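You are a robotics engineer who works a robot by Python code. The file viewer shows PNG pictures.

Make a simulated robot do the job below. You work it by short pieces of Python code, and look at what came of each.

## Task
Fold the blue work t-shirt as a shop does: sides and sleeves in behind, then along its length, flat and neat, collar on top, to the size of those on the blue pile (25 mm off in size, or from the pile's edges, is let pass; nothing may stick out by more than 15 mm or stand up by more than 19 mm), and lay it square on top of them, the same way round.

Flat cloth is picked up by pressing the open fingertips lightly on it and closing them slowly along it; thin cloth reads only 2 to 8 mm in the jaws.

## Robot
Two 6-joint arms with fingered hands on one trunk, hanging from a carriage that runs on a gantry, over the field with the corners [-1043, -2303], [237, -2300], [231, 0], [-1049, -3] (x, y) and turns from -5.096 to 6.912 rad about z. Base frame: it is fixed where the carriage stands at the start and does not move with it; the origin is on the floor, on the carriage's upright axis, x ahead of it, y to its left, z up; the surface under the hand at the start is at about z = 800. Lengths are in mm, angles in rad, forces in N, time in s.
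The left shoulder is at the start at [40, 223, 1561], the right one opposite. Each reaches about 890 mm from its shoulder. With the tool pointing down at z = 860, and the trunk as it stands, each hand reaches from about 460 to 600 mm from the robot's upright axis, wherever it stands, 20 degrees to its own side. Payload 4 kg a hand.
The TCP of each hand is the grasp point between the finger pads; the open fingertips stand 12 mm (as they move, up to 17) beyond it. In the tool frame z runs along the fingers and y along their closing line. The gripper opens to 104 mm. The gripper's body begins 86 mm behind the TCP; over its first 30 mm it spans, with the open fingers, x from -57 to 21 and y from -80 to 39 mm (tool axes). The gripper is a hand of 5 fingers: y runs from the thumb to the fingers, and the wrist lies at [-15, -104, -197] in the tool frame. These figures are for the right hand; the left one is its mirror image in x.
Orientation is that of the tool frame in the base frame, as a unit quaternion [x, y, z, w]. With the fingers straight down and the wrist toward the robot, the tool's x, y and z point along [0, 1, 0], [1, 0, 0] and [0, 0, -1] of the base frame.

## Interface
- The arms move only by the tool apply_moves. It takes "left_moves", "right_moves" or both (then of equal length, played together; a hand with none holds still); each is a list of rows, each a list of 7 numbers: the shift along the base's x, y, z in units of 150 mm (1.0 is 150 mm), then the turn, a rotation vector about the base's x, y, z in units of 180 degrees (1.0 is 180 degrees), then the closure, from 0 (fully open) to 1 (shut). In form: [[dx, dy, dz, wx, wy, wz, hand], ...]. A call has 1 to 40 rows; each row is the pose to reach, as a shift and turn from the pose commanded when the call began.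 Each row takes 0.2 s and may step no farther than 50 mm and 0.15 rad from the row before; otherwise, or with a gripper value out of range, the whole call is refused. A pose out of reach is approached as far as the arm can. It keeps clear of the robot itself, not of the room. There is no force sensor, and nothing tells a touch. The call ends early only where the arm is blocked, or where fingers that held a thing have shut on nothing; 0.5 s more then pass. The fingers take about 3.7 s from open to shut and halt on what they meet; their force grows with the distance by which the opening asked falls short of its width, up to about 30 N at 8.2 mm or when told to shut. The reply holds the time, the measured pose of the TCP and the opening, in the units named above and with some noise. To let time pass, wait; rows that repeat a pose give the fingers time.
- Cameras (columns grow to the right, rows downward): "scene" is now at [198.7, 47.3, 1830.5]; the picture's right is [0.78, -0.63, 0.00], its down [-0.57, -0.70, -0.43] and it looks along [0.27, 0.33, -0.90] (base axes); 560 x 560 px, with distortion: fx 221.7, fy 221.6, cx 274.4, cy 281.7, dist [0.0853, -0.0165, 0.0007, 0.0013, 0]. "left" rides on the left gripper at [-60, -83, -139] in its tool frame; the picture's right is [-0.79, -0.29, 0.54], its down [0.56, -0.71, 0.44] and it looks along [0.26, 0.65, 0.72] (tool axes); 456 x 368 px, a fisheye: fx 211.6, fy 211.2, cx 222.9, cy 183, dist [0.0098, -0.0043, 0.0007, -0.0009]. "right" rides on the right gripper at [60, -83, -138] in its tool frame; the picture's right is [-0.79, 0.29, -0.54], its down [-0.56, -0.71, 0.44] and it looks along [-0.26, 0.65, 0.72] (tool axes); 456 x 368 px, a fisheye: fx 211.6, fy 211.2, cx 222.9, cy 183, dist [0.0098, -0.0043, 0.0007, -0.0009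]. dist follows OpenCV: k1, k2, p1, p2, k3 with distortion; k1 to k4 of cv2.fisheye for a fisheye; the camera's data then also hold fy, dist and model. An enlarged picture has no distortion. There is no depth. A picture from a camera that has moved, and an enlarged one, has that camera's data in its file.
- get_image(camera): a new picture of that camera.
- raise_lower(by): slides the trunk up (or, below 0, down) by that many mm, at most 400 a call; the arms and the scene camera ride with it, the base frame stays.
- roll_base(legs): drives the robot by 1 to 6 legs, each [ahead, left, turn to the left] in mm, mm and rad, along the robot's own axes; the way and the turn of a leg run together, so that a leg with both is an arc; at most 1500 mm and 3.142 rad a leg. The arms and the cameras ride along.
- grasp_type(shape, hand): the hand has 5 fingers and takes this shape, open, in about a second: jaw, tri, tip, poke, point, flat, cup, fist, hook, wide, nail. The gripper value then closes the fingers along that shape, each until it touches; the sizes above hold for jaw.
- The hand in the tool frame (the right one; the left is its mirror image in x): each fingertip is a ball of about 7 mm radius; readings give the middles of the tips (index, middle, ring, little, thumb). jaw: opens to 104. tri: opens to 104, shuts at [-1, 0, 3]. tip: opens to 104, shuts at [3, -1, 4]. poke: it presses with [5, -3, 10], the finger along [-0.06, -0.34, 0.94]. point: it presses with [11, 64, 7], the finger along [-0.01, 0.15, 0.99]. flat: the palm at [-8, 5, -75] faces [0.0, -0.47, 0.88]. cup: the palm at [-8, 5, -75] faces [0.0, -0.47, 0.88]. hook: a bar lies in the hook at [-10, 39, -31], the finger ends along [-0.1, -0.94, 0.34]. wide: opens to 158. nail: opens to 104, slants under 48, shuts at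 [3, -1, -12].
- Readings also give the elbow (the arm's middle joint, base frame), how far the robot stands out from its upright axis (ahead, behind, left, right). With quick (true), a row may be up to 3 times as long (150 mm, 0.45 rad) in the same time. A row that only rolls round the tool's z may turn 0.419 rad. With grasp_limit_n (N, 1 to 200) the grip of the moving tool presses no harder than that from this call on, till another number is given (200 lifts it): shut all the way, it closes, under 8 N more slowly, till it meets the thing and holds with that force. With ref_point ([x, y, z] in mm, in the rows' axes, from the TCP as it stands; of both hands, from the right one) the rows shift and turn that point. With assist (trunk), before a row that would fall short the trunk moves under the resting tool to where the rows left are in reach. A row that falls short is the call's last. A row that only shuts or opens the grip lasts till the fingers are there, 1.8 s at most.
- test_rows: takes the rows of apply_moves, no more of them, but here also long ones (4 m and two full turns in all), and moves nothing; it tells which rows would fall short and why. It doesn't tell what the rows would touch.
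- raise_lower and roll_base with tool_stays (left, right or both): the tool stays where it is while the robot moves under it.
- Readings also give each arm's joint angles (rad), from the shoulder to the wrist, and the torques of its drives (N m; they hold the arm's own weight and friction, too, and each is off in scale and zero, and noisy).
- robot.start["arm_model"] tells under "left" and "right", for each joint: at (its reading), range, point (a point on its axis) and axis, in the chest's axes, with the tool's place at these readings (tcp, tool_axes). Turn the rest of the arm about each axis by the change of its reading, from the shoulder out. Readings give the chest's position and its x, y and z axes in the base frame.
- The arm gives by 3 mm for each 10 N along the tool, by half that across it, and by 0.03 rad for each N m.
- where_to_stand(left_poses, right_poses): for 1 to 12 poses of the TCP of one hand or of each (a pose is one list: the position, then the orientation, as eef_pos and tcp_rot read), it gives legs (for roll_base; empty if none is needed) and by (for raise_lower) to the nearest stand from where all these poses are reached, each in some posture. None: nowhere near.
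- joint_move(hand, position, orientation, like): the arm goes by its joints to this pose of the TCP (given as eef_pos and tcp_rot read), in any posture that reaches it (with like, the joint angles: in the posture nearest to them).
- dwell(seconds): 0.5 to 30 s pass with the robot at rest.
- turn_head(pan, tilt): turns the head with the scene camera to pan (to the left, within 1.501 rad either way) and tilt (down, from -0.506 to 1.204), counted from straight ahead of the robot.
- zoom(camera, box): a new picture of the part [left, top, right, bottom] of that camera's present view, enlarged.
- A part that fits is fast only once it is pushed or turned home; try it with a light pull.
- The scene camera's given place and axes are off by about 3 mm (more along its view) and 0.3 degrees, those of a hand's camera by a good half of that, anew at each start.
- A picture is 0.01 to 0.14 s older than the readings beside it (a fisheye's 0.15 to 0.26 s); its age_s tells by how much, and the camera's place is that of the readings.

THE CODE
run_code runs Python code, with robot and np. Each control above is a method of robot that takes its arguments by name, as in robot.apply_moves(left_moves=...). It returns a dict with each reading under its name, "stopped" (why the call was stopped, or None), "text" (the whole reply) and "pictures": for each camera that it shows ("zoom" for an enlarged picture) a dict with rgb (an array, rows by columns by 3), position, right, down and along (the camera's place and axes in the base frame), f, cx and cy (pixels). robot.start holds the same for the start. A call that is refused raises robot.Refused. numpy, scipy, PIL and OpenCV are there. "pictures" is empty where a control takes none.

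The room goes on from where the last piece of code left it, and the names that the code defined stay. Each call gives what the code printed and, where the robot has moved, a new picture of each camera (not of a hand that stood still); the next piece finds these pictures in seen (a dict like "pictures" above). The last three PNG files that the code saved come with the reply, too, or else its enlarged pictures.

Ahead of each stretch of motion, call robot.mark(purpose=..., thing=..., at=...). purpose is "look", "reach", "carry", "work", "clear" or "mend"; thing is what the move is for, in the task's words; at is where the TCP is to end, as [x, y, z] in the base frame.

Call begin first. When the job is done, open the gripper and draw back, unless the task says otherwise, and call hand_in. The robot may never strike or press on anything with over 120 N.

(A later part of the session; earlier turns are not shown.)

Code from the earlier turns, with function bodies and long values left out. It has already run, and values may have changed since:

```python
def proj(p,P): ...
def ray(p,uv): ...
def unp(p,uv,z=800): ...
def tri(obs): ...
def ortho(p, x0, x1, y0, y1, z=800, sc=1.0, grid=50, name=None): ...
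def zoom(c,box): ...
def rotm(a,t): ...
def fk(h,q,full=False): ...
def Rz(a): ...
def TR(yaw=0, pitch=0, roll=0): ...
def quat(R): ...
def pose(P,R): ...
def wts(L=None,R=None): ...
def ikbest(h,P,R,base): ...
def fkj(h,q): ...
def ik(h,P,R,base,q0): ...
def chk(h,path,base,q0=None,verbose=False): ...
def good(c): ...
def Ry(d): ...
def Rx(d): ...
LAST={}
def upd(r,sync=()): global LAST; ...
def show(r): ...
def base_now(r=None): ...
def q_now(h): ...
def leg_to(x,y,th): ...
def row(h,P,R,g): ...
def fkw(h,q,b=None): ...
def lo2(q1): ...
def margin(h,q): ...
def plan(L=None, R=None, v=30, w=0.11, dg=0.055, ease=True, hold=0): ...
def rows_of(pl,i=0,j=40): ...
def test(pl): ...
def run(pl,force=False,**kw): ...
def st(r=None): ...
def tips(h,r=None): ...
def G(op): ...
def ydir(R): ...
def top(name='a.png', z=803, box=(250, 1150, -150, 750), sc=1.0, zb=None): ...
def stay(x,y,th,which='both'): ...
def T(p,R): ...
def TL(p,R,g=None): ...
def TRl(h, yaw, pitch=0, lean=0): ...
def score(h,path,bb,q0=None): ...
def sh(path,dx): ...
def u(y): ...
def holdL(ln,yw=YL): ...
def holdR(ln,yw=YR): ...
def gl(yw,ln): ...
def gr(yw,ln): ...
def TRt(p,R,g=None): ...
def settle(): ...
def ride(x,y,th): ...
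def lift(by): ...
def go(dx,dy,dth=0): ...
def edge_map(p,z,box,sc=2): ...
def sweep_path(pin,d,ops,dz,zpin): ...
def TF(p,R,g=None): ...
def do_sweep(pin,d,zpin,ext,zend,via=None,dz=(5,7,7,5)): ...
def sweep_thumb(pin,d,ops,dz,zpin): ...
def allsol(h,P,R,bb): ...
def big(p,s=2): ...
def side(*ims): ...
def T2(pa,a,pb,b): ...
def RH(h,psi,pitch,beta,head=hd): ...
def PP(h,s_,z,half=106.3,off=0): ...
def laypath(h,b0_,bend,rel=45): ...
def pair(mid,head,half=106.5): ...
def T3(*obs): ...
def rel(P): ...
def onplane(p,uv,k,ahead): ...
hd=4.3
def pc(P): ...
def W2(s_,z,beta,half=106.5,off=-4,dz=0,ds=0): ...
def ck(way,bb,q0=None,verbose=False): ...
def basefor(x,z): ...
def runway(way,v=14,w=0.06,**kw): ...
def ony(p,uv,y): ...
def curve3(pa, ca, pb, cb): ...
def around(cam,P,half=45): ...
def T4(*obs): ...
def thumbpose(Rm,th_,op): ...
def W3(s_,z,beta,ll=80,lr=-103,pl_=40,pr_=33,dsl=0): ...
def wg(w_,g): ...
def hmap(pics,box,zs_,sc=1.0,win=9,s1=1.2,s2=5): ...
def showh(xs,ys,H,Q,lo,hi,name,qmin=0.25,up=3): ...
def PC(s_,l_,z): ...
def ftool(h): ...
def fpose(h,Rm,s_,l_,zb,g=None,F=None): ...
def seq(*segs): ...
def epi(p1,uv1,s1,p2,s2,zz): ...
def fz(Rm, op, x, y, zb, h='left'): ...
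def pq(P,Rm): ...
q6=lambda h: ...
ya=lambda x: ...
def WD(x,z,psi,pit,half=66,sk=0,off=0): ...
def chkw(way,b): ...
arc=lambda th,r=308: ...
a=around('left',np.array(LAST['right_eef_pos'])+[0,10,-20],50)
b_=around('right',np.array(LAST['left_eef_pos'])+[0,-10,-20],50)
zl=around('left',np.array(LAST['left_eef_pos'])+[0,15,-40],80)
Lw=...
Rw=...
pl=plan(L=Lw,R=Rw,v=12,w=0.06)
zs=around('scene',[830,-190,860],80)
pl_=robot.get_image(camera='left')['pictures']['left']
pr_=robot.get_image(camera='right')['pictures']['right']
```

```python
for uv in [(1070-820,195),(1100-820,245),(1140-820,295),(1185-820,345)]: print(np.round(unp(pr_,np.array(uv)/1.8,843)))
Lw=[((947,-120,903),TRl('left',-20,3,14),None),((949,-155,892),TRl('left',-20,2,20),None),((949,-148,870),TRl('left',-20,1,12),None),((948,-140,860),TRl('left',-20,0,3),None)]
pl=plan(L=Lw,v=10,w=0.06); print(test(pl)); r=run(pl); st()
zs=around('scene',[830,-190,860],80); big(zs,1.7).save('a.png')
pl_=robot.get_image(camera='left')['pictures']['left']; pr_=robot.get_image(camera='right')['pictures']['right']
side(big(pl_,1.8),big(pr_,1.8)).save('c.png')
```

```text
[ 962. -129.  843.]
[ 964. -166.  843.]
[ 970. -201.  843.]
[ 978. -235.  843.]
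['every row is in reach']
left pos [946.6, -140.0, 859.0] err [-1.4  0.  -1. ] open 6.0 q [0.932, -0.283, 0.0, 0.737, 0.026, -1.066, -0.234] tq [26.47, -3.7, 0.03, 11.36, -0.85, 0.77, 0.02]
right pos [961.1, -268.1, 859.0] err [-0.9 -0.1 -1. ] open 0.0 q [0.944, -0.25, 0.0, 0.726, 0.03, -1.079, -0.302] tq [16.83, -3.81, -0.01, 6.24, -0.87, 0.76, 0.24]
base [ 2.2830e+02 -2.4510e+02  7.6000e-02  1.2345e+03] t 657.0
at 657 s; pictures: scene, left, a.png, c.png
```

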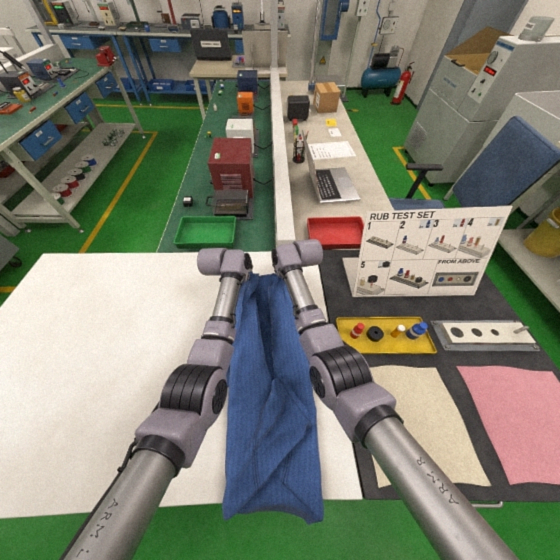

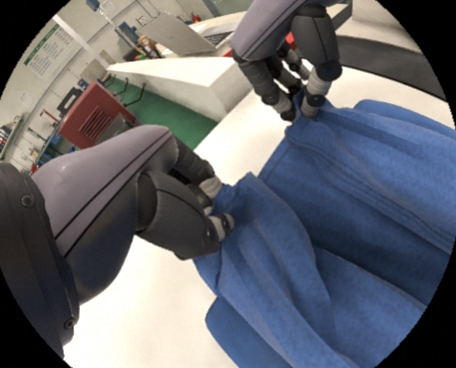

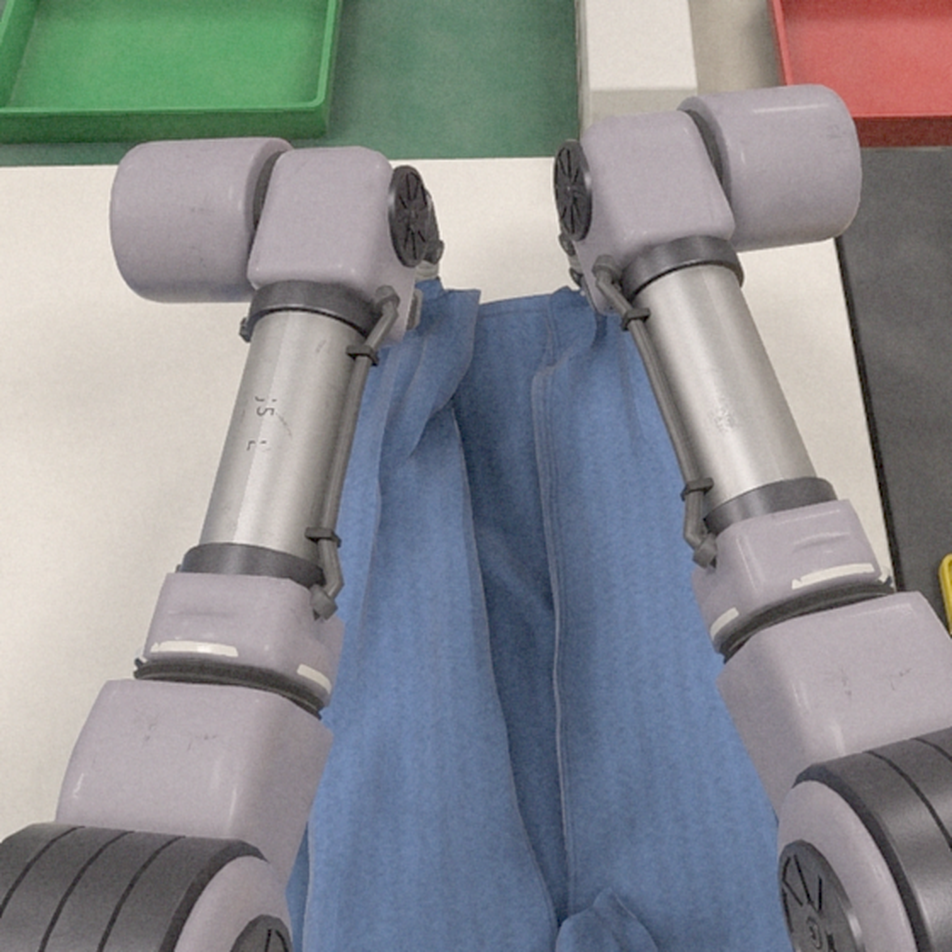

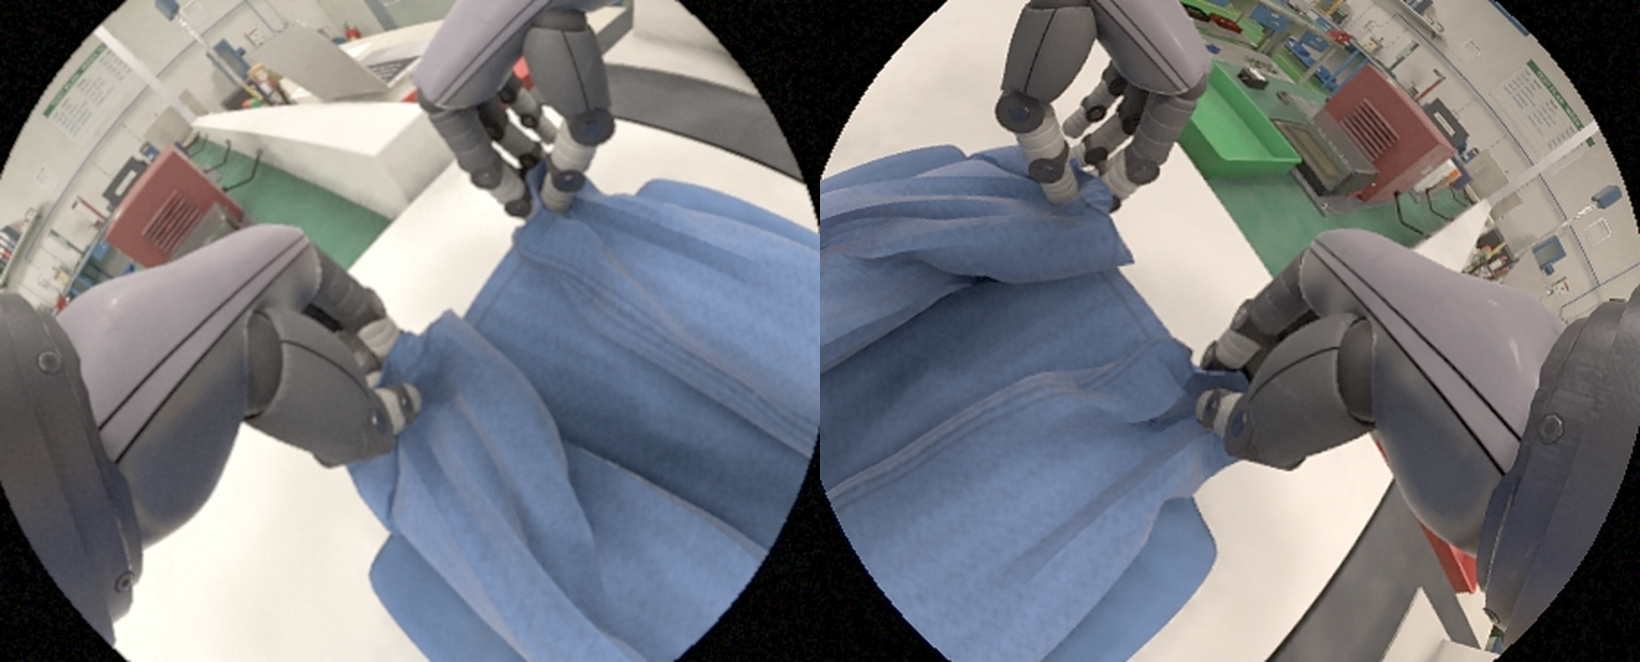

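```python
Rl=TRl('left',-18,-2,0)
robot.mark(purpose='mend',thing="t-shirt's hem",at=[941,-134,851])
pl=seq(dict(L=[((946,-138,866),Rl,G(58))],dg=0.08,hold=1),dict(L=[((942,-134,851.6),None,None)],v=9))
print(test(pl)); r=run(pl); print(np.round(tips('left')))
pl=plan(L=[(None,None,1.0)],dg=0.05,hold=2); r=run(pl); print(LAST['left_opening'])
way=[WD(950,885,26,4,68,6),WD(938,930,30,14,70,5)]
pl=plan(L=[w_[0] for w_ in way],R=[w_[1] for w_ in way],v=12,w=0.06); print(test(pl)); r=run(pl); st()
zs=around('scene',[830,-190,880],80); big(zs,1.7).save('a.png')
pl_=robot.get_image(camera='left')['pictures']['left']; pr_=robot.get_image(camera='right')['pictures']['right']
side(big(pl_,1.8),big(pr_,1.8)).save('c.png')
```

```text
['every row is in reach']
[[ 973. -154.  848.]
 [ 979. -136.  848.]
 [ 985. -118.  851.]
 [ 992.  -97.  864.]
 [ 908. -123.  852.]]
6.0
['every row is in reach']
left pos [926.4, -126.6, 929.1] err [-1.4 -0.1 -0.9] open 3.0 q [0.719, -0.283, 0.0, 1.299, 0.127, -1.21, -0.421] tq [24.4, -4.28, 0.25, 10.92, -0.54, 0.82, 0.05]
right pos [946.4, -265.4, 929.0] err [-1.8 -0.1 -1. ] open 0.0 q [0.745, -0.257, 0.0, 1.258, 0.154, -1.194, -0.422] tq [16.64, -4.84, -0.21, 6.7, -0.44, 0.97, 0.35]
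base [ 2.2830e+02 -2.4520e+02  7.6000e-02  1.2345e+03] t 666.5
at 667 s; pictures: scene, right, left, a.png, c.png
```

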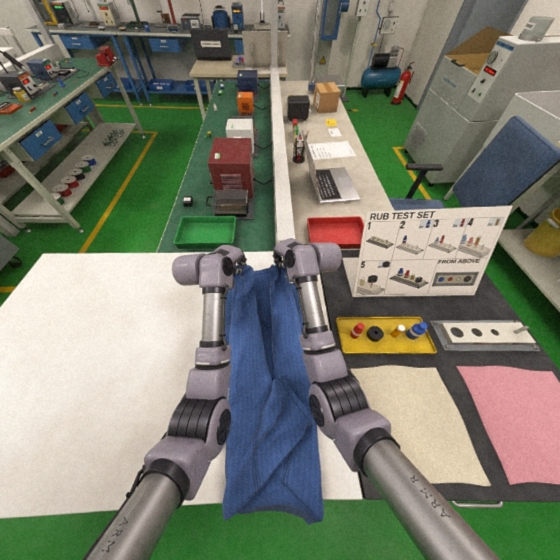

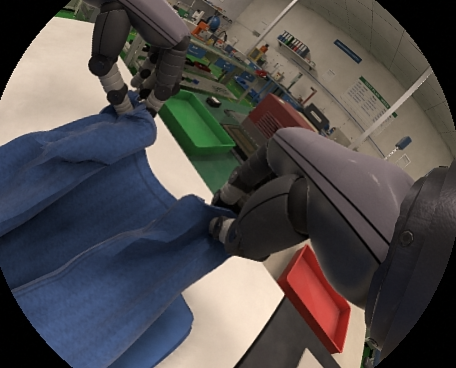

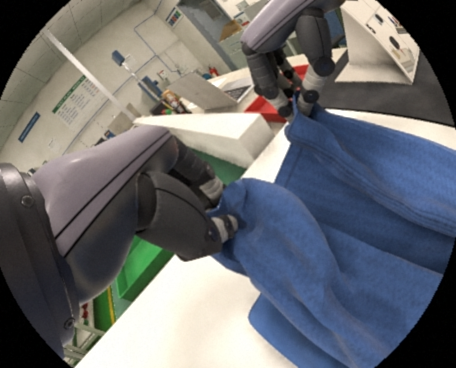

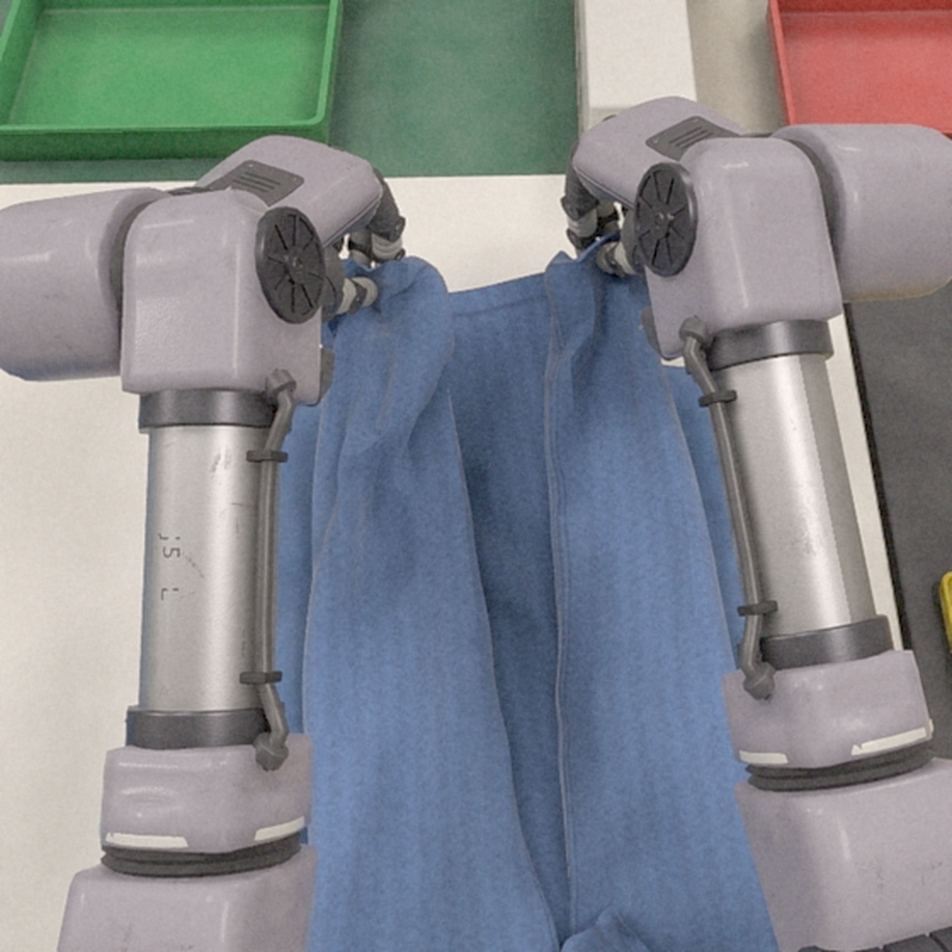

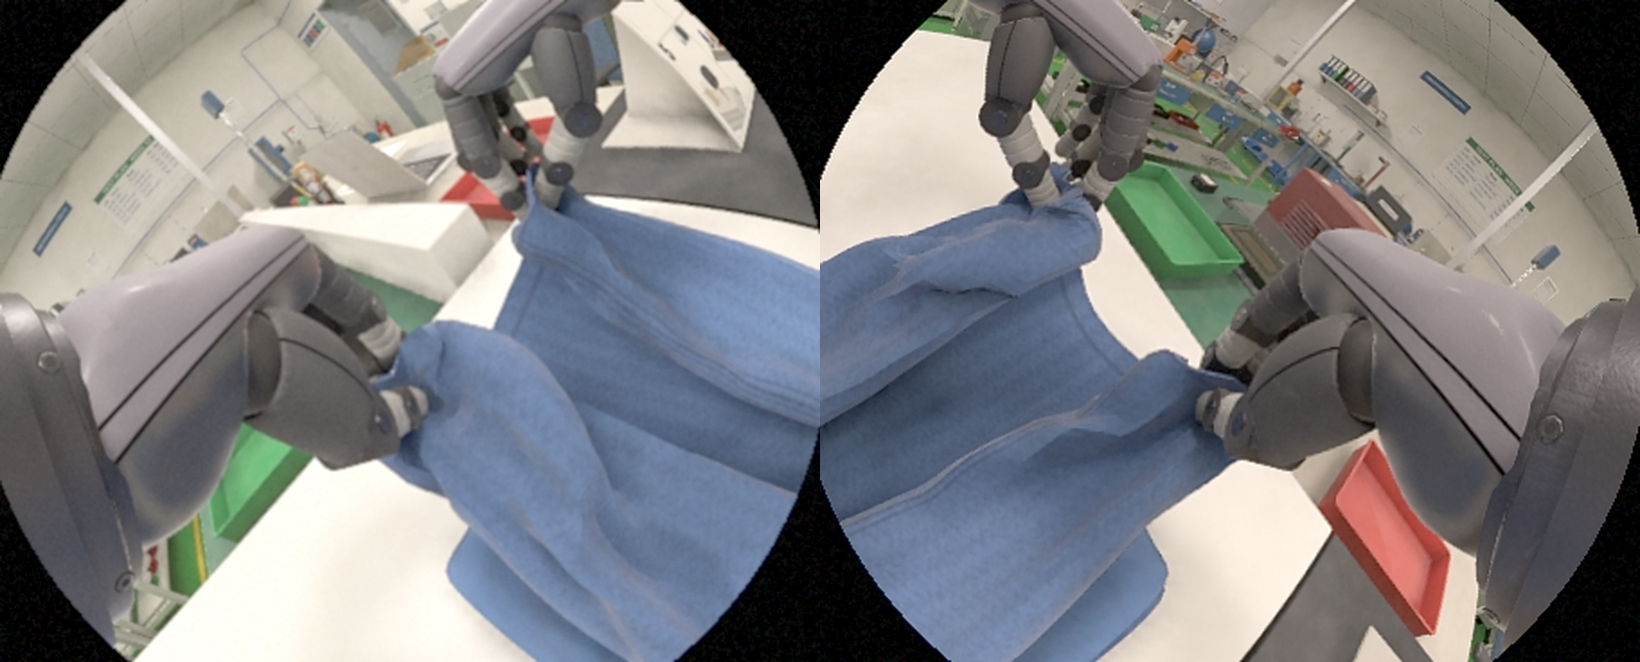

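```python
zs=around('scene',[935,-196,915],35); a=around('left',[945,-200,905],55); b_=around('right',[945,-170,905],55)
big(zs,1.7).save('a.png'); side(big(a,1.9),big(b_,1.9)).save('c.png')
for uv in [(1080-820,270),(1095-820,320),(1135-820,355)]:
    print(uv); epi(pr_,uv,1.8,zs,1.7,range(860,940,10))
```

```text
(260, 270)
860 [ 984. -120.  860.] [213. 466.]
870 [ 974. -128.  870.] [238. 469.]
880 [ 965. -137.  880.] [264. 471.]
890 [ 956. -146.  890.] [291. 474.]
900 [ 947. -155.  900.] [319. 477.]
910 [ 938. -163.  910.] [349. 480.]
920 [ 929. -172.  920.] [379. 483.]
930 [ 920. -181.  930.] [410. 486.]
(275, 320)
860 [ 972. -166.  860.] [378. 495.]
870 [ 964. -172.  870.] [397. 497.]
880 [ 955. -178.  880.] [417. 498.]
890 [ 947. -184.  890.] [437. 500.]
900 [ 939. -191.  900.] [458. 501.]
910 [ 930. -197.  910.] [480. 503.]
920 [ 922. -203.  920.] [502. 505.]
930 [ 913. -209.  930.] [525. 506.]
(315, 355)
860 [ 987. -199.  860.] [500. 451.]
870 [ 978. -204.  870.] [514. 454.]
880 [ 969. -208.  880.] [529. 457.]
890 [ 959. -212.  890.] [544. 461.]
900 [ 950. -217.  900.] [560. 464.]
910 [ 941. -221.  910.] [576. 468.]
920 [ 932. -225.  920.] [592. 472.]
930 [ 922. -230.  930.] [609. 475.]
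at 667 s; pictures: a.png, c.png
```

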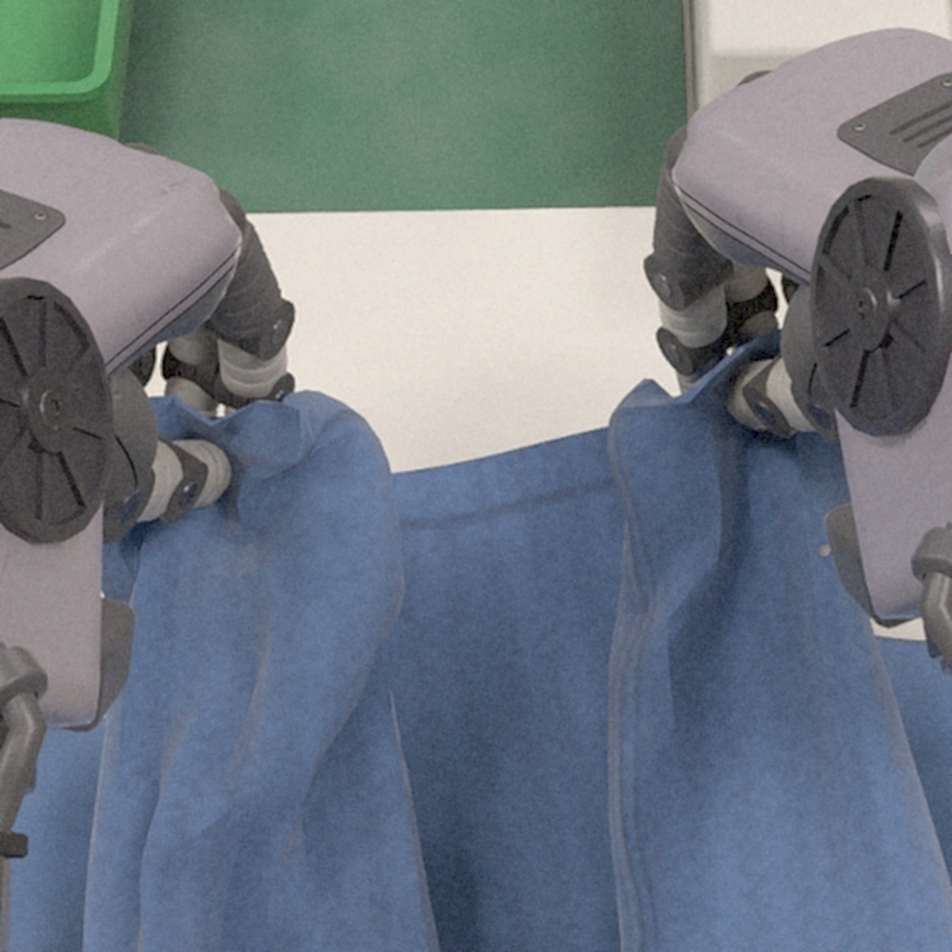

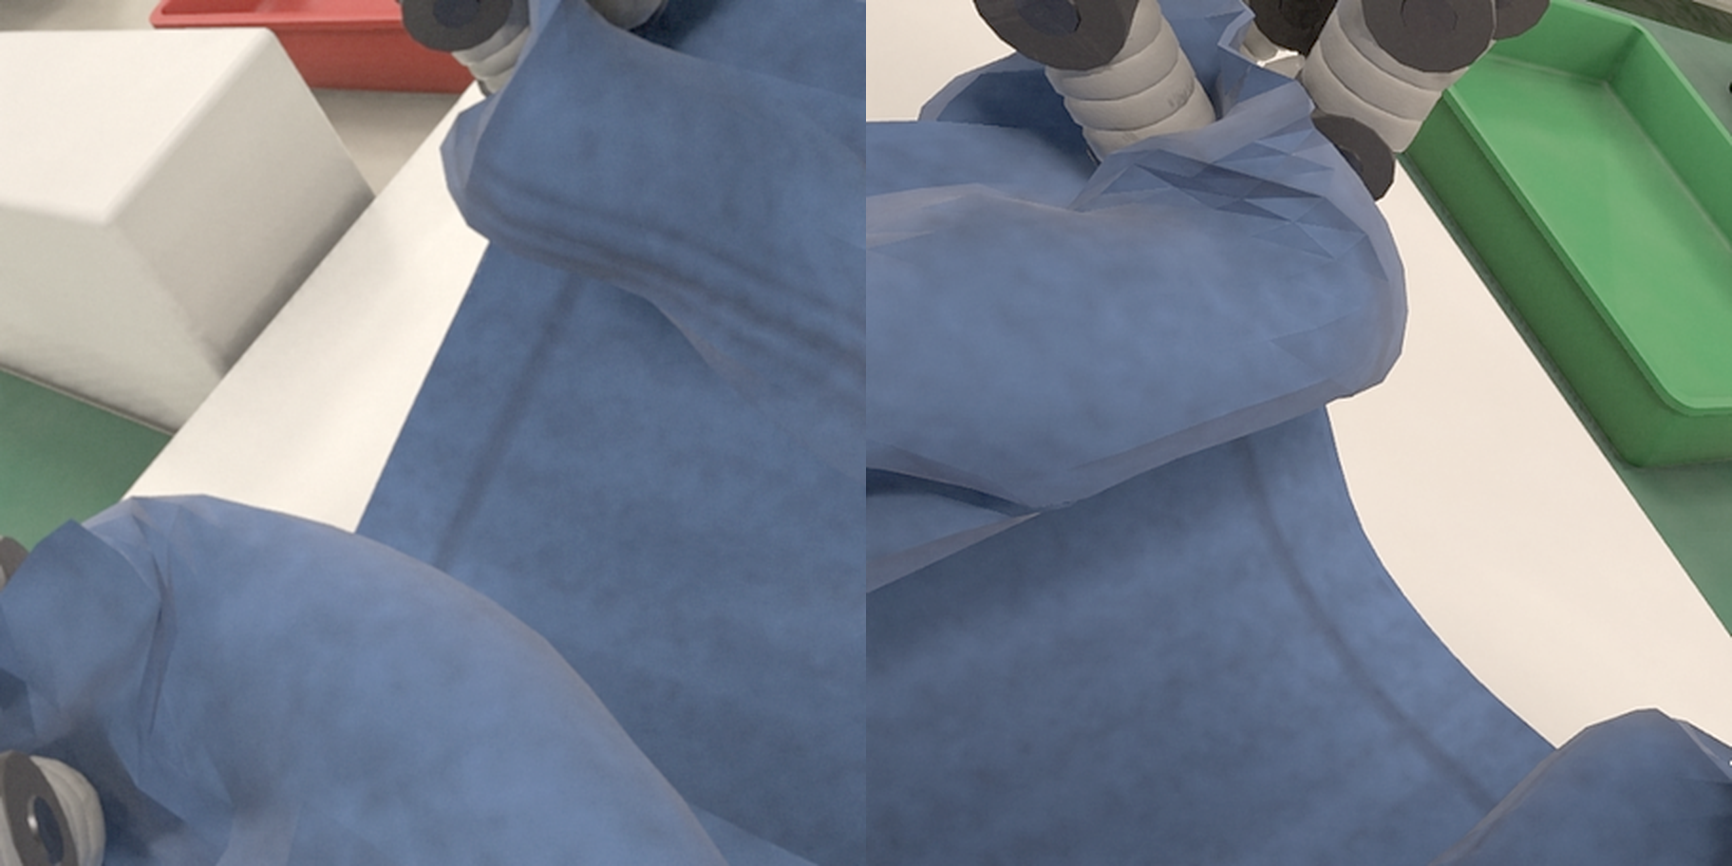

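```python
robot.mark(purpose='mend',thing="t-shirt's hem",at=[905,-200,865])
Lw=[((892,-112,945),RH('left',28,12,0,hd),None),((884,-80,925),RH('left',24,7,0,hd),None),((890,-72,900),RH('left',22,3,0,hd),None)]
Rw=[((905,-270,935),RH('right',29,11,0,hd),None),((903,-272,890),RH('right',27,3,0,hd),None),((910,-272,861),RH('right',26,-1,0,hd),None)]
pl=plan(L=Lw,R=Rw,v=12,w=0.06); print(test(pl)); r=run(pl); st()
zs=around('scene',[830,-190,860],80); big(zs,1.7).save('a.png')
pl_=robot.get_image(camera='left')['pictures']['left']; pr_=robot.get_image(camera='right')['pictures']['right']
side(big(pl_,1.8),big(pr_,1.8)).save('c.png')
```

```text
['every row is in reach']
left pos [889.2, -71.9, 900.1] err [-0.8  0.1  0.1] open 3.0 q [0.677, -0.237, 0.0, 1.349, 0.01, -1.365, -0.298] tq [22.59, -3.25, 0.23, 11.05, -1.23, 0.82, -0.09]
right pos [908.8, -271.4, 860.7] err [-1.2  0.6 -0.3] open 0.0 q [0.721, -0.298, 0.0, 1.136, -0.035, -1.272, -0.321] tq [14.39, -4.41, -0.03, 6.59, -1.1, 0.63, -0.02]
base [ 2.2840e+02 -2.4510e+02  7.6000e-02  1.2345e+03] t 669.6
at 670 s; pictures: scene, right, left, a.png, c.png
```

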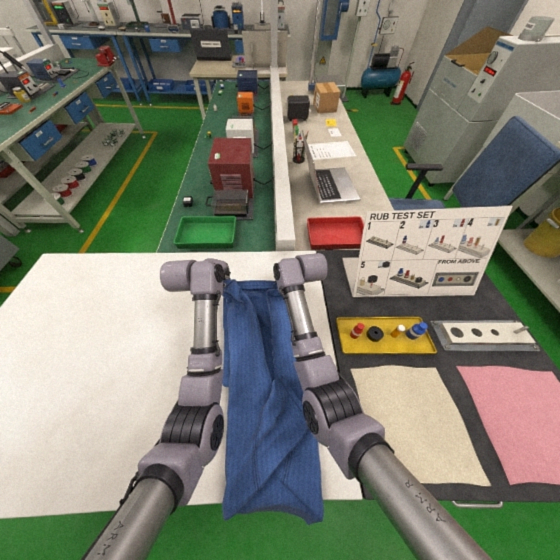

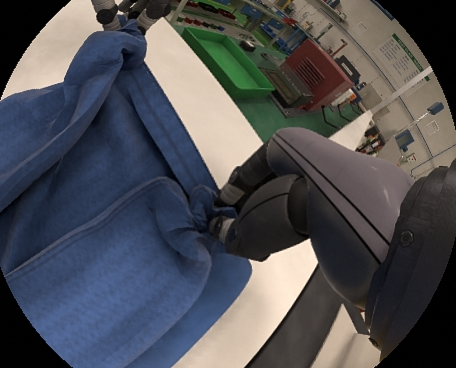

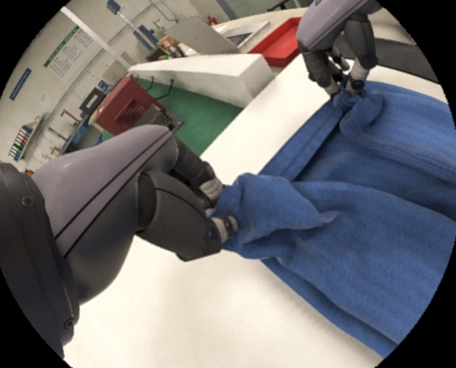

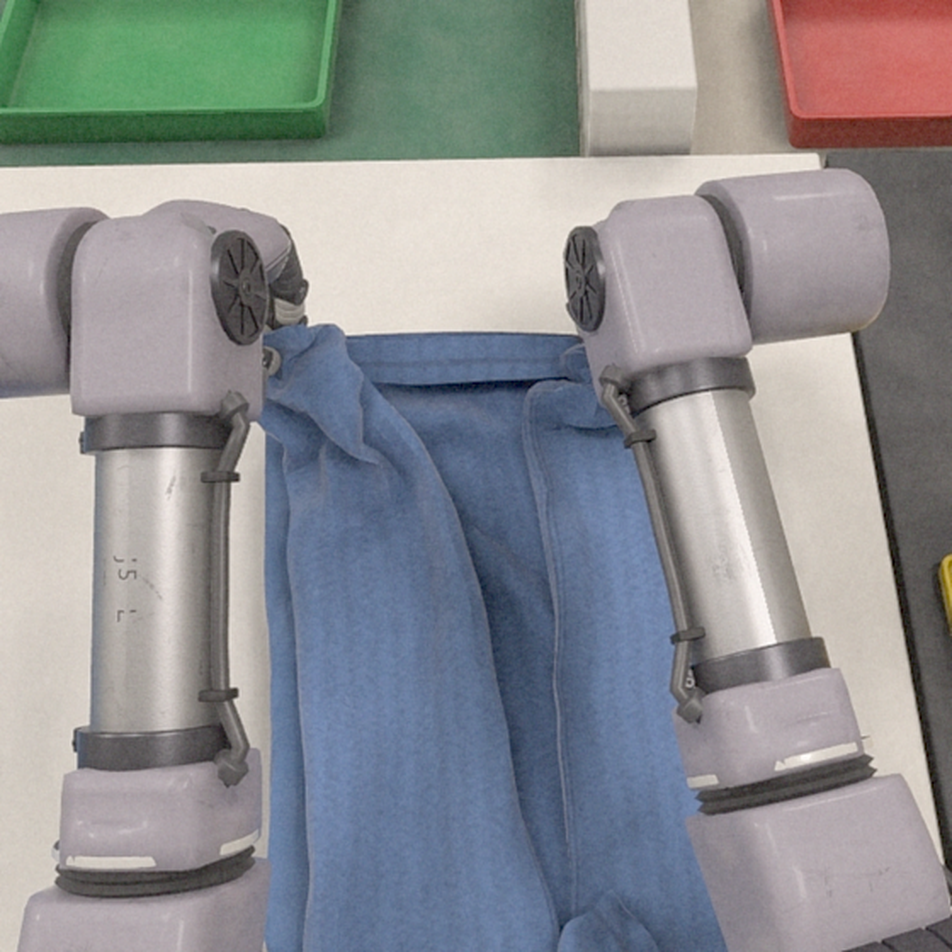

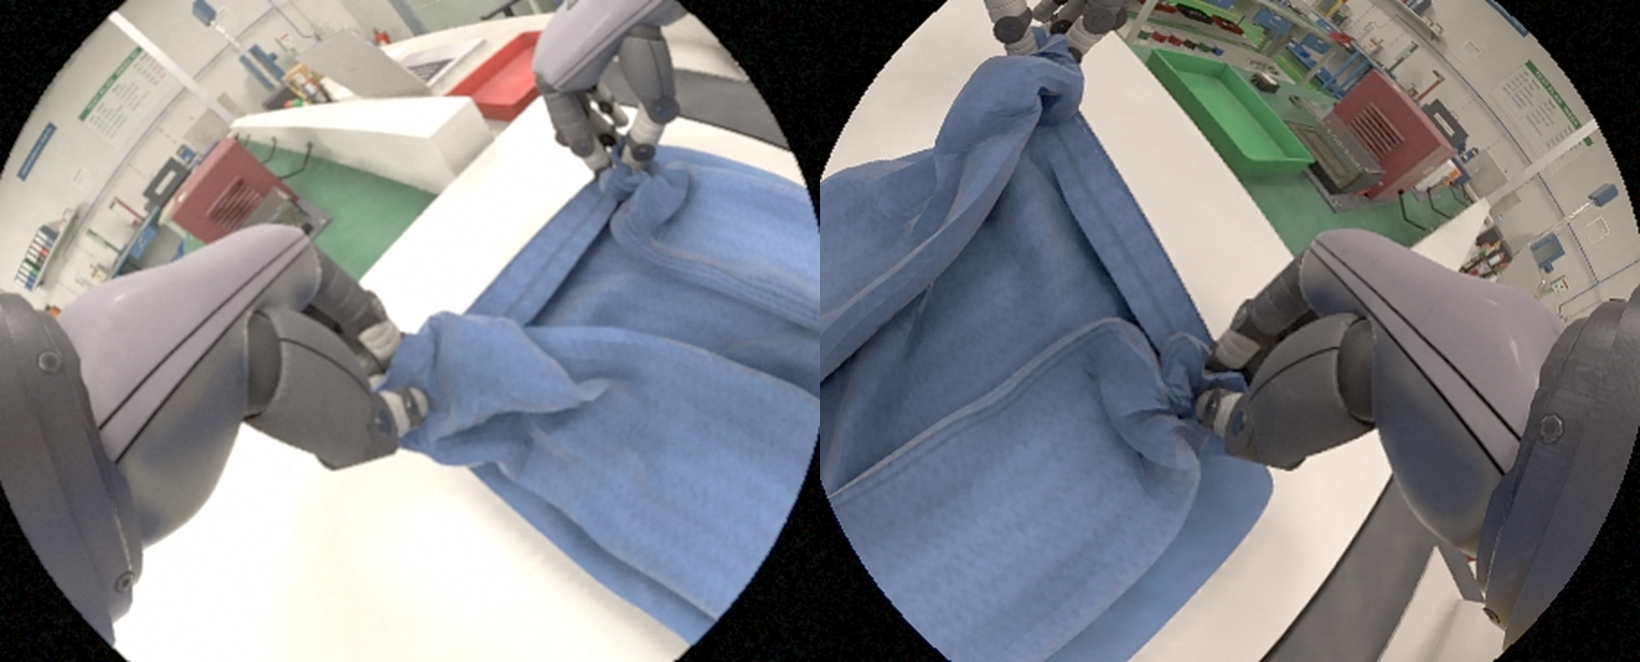

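```python
Lw=[((920,-74,922),RH('left',22,5,0,hd),None),((946,-62,915),RH('left',22,5,0,hd),None),((950,-66,898),RH('left',22,3,0,hd),None)]
Rw=[((938,-270,895),RH('right',27,3,0,hd),None),((962,-269,885),RH('right',27,2,0,hd),None),((965,-268,861),RH('right',26,0,0,hd),None)]
pl=plan(L=Lw,R=Rw,v=11,w=0.06); print(test(pl)); r=run(pl); st()
zs=around('scene',[860,-190,860],65); big(zs,1.7).save('a.png')
pl_=robot.get_image(camera='left')['pictures']['left']; pr_=robot.get_image(camera='right')['pictures']['right']
side(big(pl_,1.8),big(pr_,1.8)).save('c.png')
a=around('left',[960,-250,855],40); b_=around('right',[950,-110,865],55); side(big(a,1.9),big(b_,1.9)).save('b.png')
```

```text
['every row is in reach']
left pos [949.2, -66.4, 897.5] err [-0.8 -0.4 -0.5] open 3.0 q [0.873, -0.194, 0.0, 0.979, 0.052, -1.182, -0.281] tq [25.74, -1.72, 0.05, 12.2, -1.08, 0.84, -0.06]
right pos [963.7, -268.7, 860.5] err [-1.3 -0.7 -0.5] open 0.0 q [0.944, -0.246, 0.0, 0.73, 0.038, -1.07, -0.304] tq [17.46, -3.12, -0.22, 7.13, -0.91, 0.7, 0.12]
base [ 2.2830e+02 -2.4520e+02  7.6000e-02  1.2345e+03] t 672.5
at 673 s; pictures: scene, right, left, a.png, c.png, b.png
```

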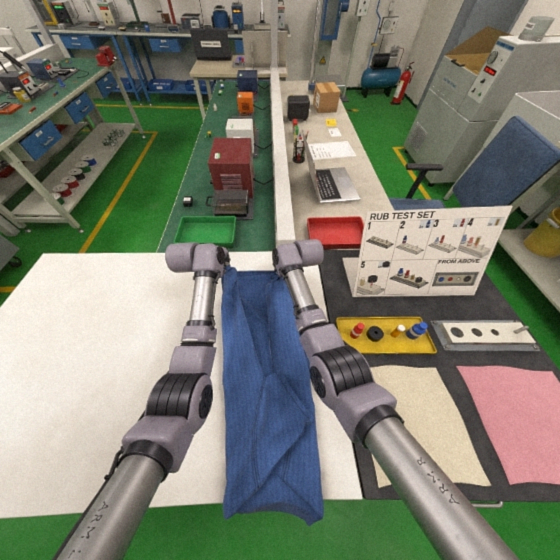

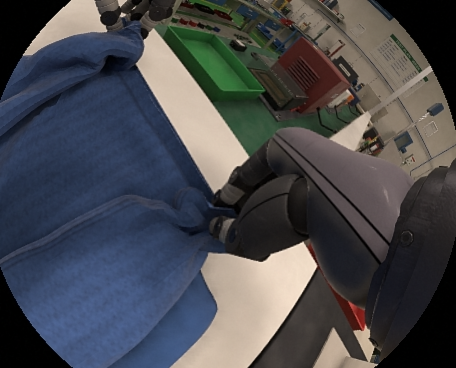

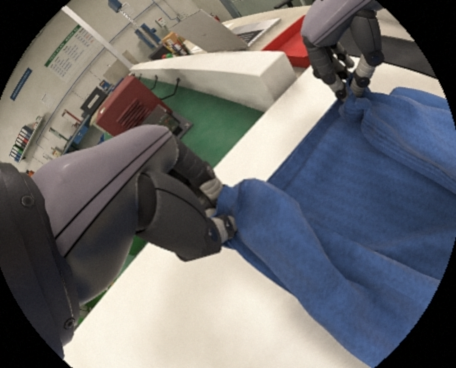

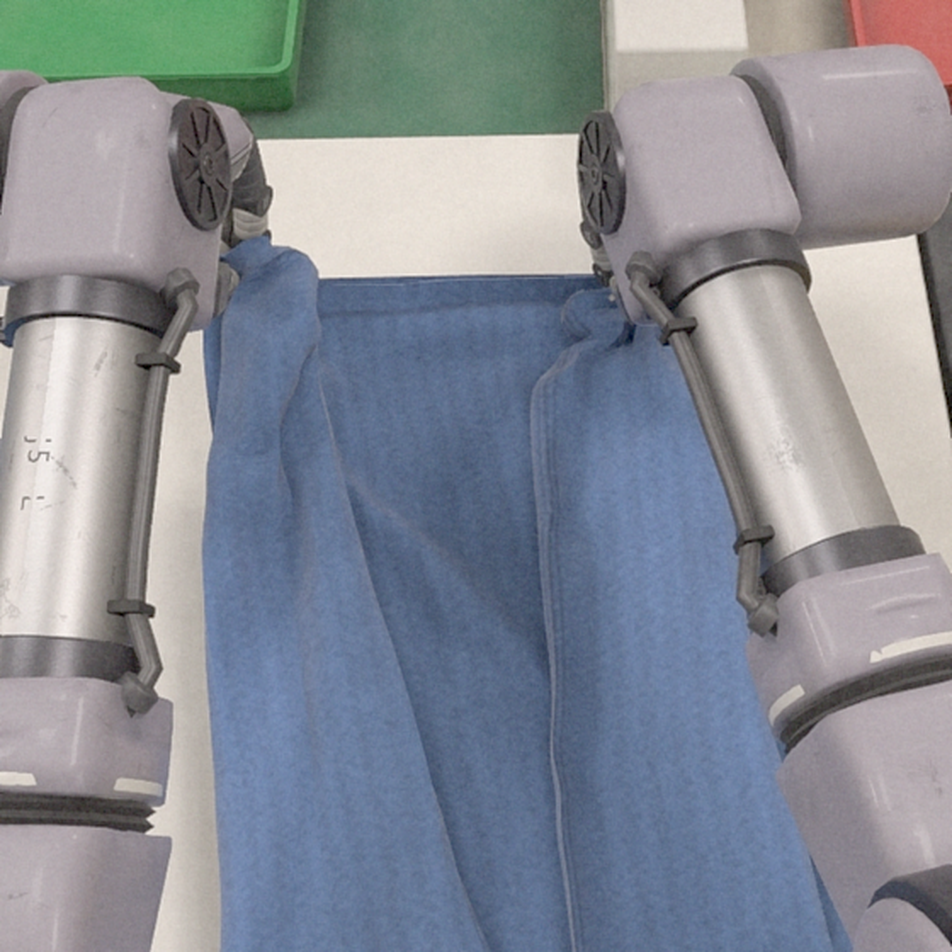

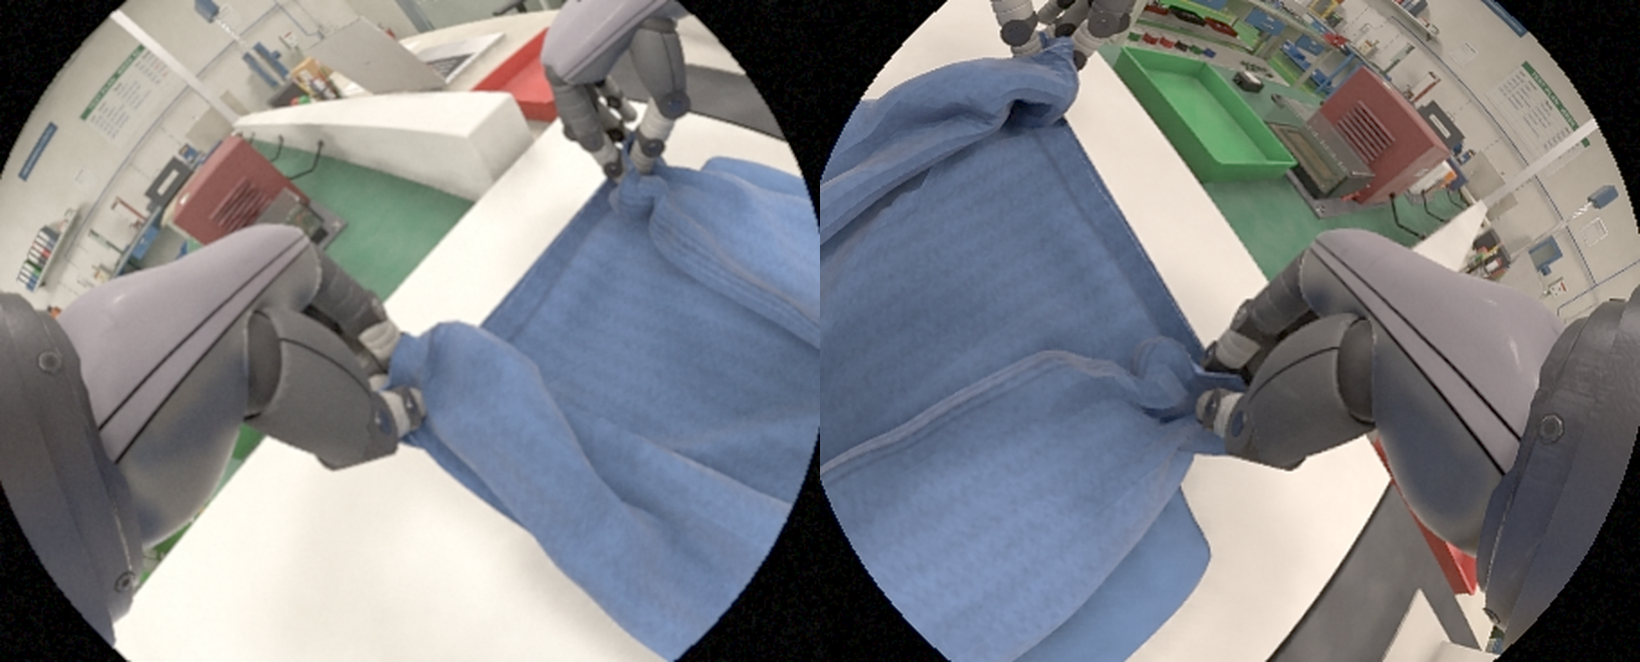

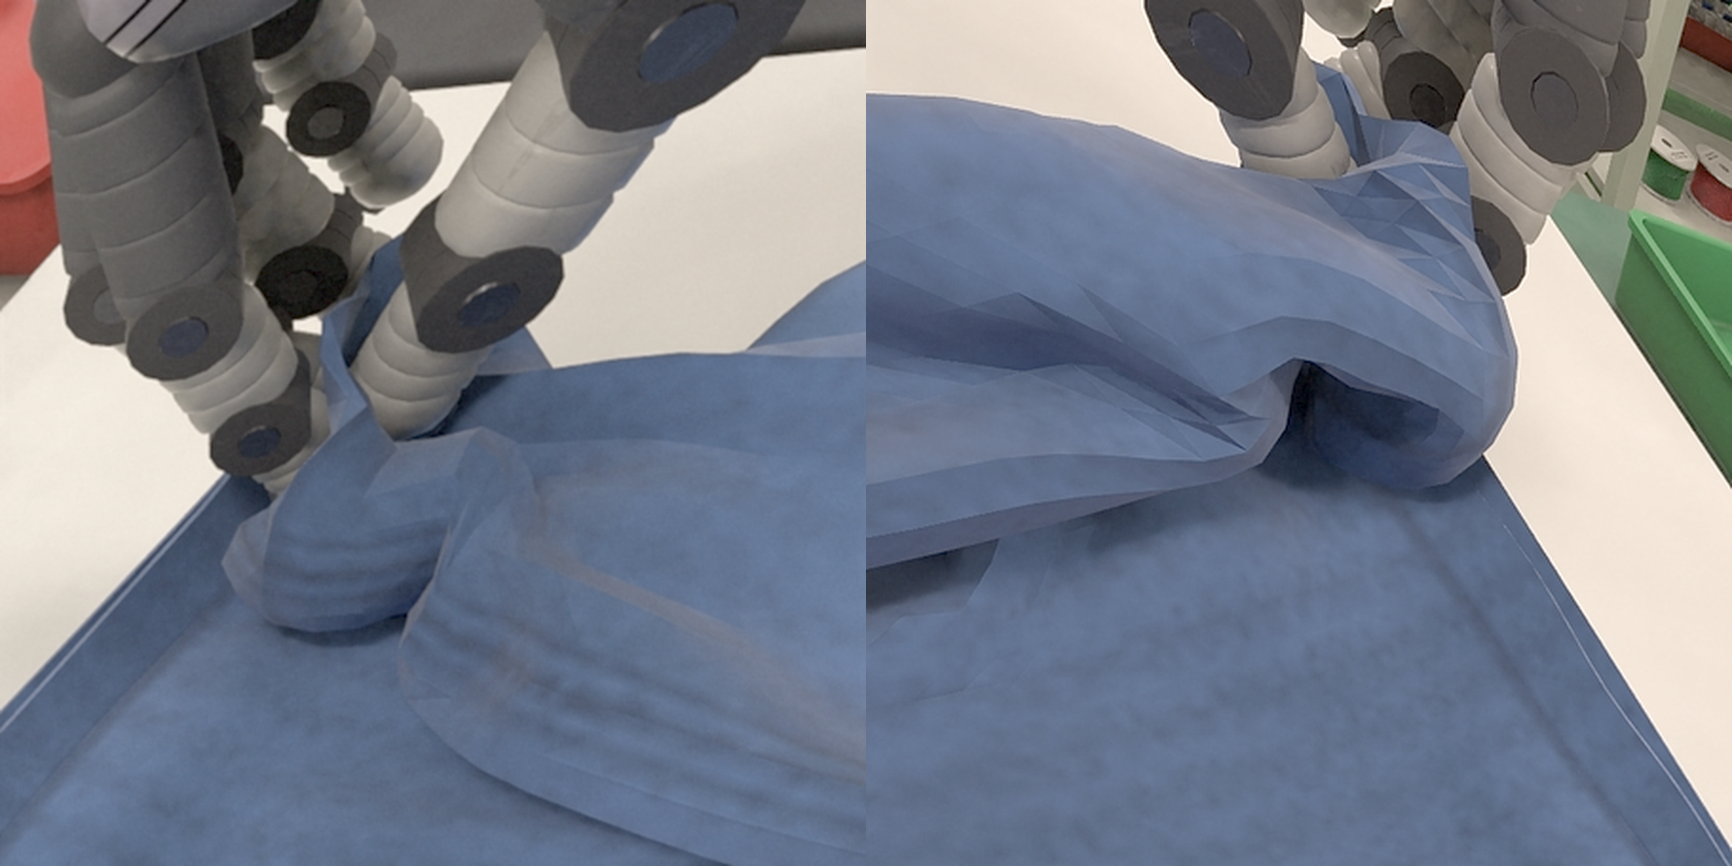

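```python
for uv in [(1484-866,456),(1600-866,640),(1725-866,825)]:
    print(uv); epi(b_,uv,1.9,zs,1.7,range(835,880,7))
for uv in [(232,478),(5,705)]:
    print(uv); epi(a,uv,1.9,zs,1.7,range(835,880,7))
Z=top('a.png',z=835,box=(280,1030,-400,0),sc=1.2)
```

```text
(618, 456)
835 [1001.  -38.  835.] [200. 281.]
842 [995. -48. 842.] [214. 282.]
849 [989. -57. 849.] [229. 282.]
856 [983. -66. 856.] [243. 282.]
863 [977. -76. 863.] [258. 283.]
870 [971. -85. 870.] [274. 283.]
877 [965. -95. 877.] [289. 283.]
(734, 640)
835 [1001.  -99.  835.] [316. 279.]
842 [ 995. -106.  842.] [326. 280.]
849 [ 989. -113.  849.] [337. 280.]
856 [ 983. -120.  856.] [347. 281.]
863 [ 977. -126.  863.] [358. 281.]
870 [ 971. -133.  870.] [369. 281.]
877 [ 965. -140.  877.] [381. 282.]
(859, 825)
835 [1003. -158.  835.] [427. 274.]
842 [ 997. -162.  842.] [433. 275.]
849 [ 991. -166.  849.] [440. 275.]
856 [ 985. -171.  856.] [447. 276.]
863 [ 979. -175.  863.] [454. 276.]
870 [ 973. -179.  870.] [462. 277.]
877 [ 967. -184.  877.] [469. 278.]
(232, 478)
835 [ 997. -272.  835.] [642. 279.]
842 [ 992. -265.  842.] [631. 279.]
849 [ 986. -259.  849.] [619. 279.]
856 [ 981. -253.  856.] [607. 279.]
863 [ 975. -247.  863.] [596. 279.]
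870 [ 970. -240.  870.] [583. 280.]
877 [ 964. -234.  877.] [571. 280.]
(5, 705)
835 [1000. -209.  835.] [524. 276.]
842 [ 995. -205.  842.] [516. 276.]
849 [ 989. -201.  849.] [508. 276.]
856 [ 984. -197.  856.] [499. 277.]
863 [ 978. -193.  863.] [490. 277.]
870 [ 972. -189.  870.] [481. 277.]
877 [ 967. -185.  877.] [472. 277.]
at 673 s; pictures: a.png
```

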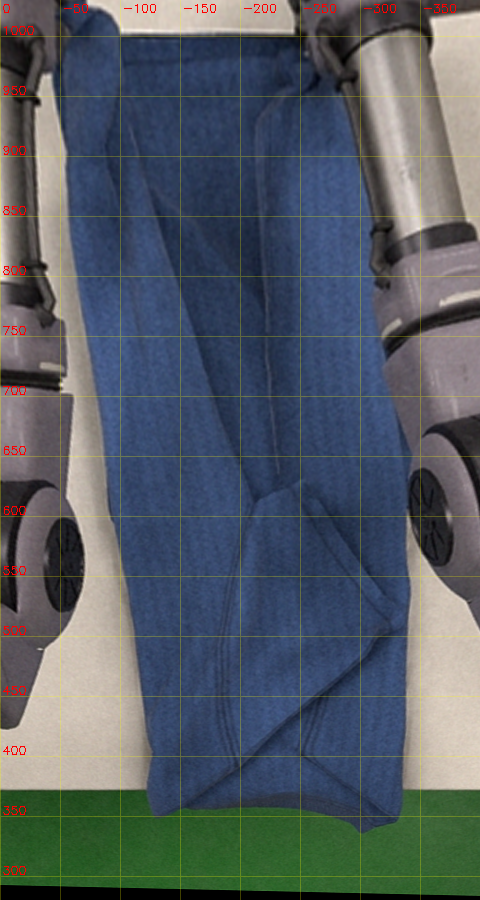

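```python
robot.mark(purpose='work',thing="t-shirt's hem half",at=[850,-203,1085])
arc=lambda th,r=308:(648+r*np.cos(np.radians(th)),850+r*np.sin(np.radians(th)))
way=[WD(950,910,26,6,88,3,10),WD(*arc(20),32,18,76,3,3),WD(*arc(35),38,30,70,2),WD(*arc(50),44,42,68,2)]
pl=plan(L=[w_[0] for w_ in way],R=[w_[1] for w_ in way],v=15,w=0.06); print(test(pl)); r=run(pl); st()
zs=around('scene',[740,-205,960],130); big(zs,1.7).save('a.png')
pl_=robot.get_image(camera='left')['pictures']['left']; pr_=robot.get_image(camera='right')['pictures']['right']
side(big(pl_,1.8),big(pr_,1.8)).save('c.png')
```

```text
['every row is in reach']
left pos [837.4, -135.0, 1085.1] err [-1.5  0.1 -0.8] open 2.3 q [0.532, -0.19, 0.0, 1.993, 0.623, -1.37, -0.489] tq [20.08, -2.44, 0.01, 8.98, 0.36, 1.18, 0.08]
right pos [851.9, -270.7, 1084.4] err [-1.2 -0.2 -1.5] open 0.0 q [0.536, -0.157, 0.0, 1.984, 0.644, -1.354, -0.478] tq [12.99, -2.65, -0.35, 5.32, 0.38, 1.4, 0.34]
base [ 2.2830e+02 -2.4510e+02  7.6000e-02  1.2345e+03] t 677.1
at 678 s; pictures: scene, right, left, a.png, c.png
```

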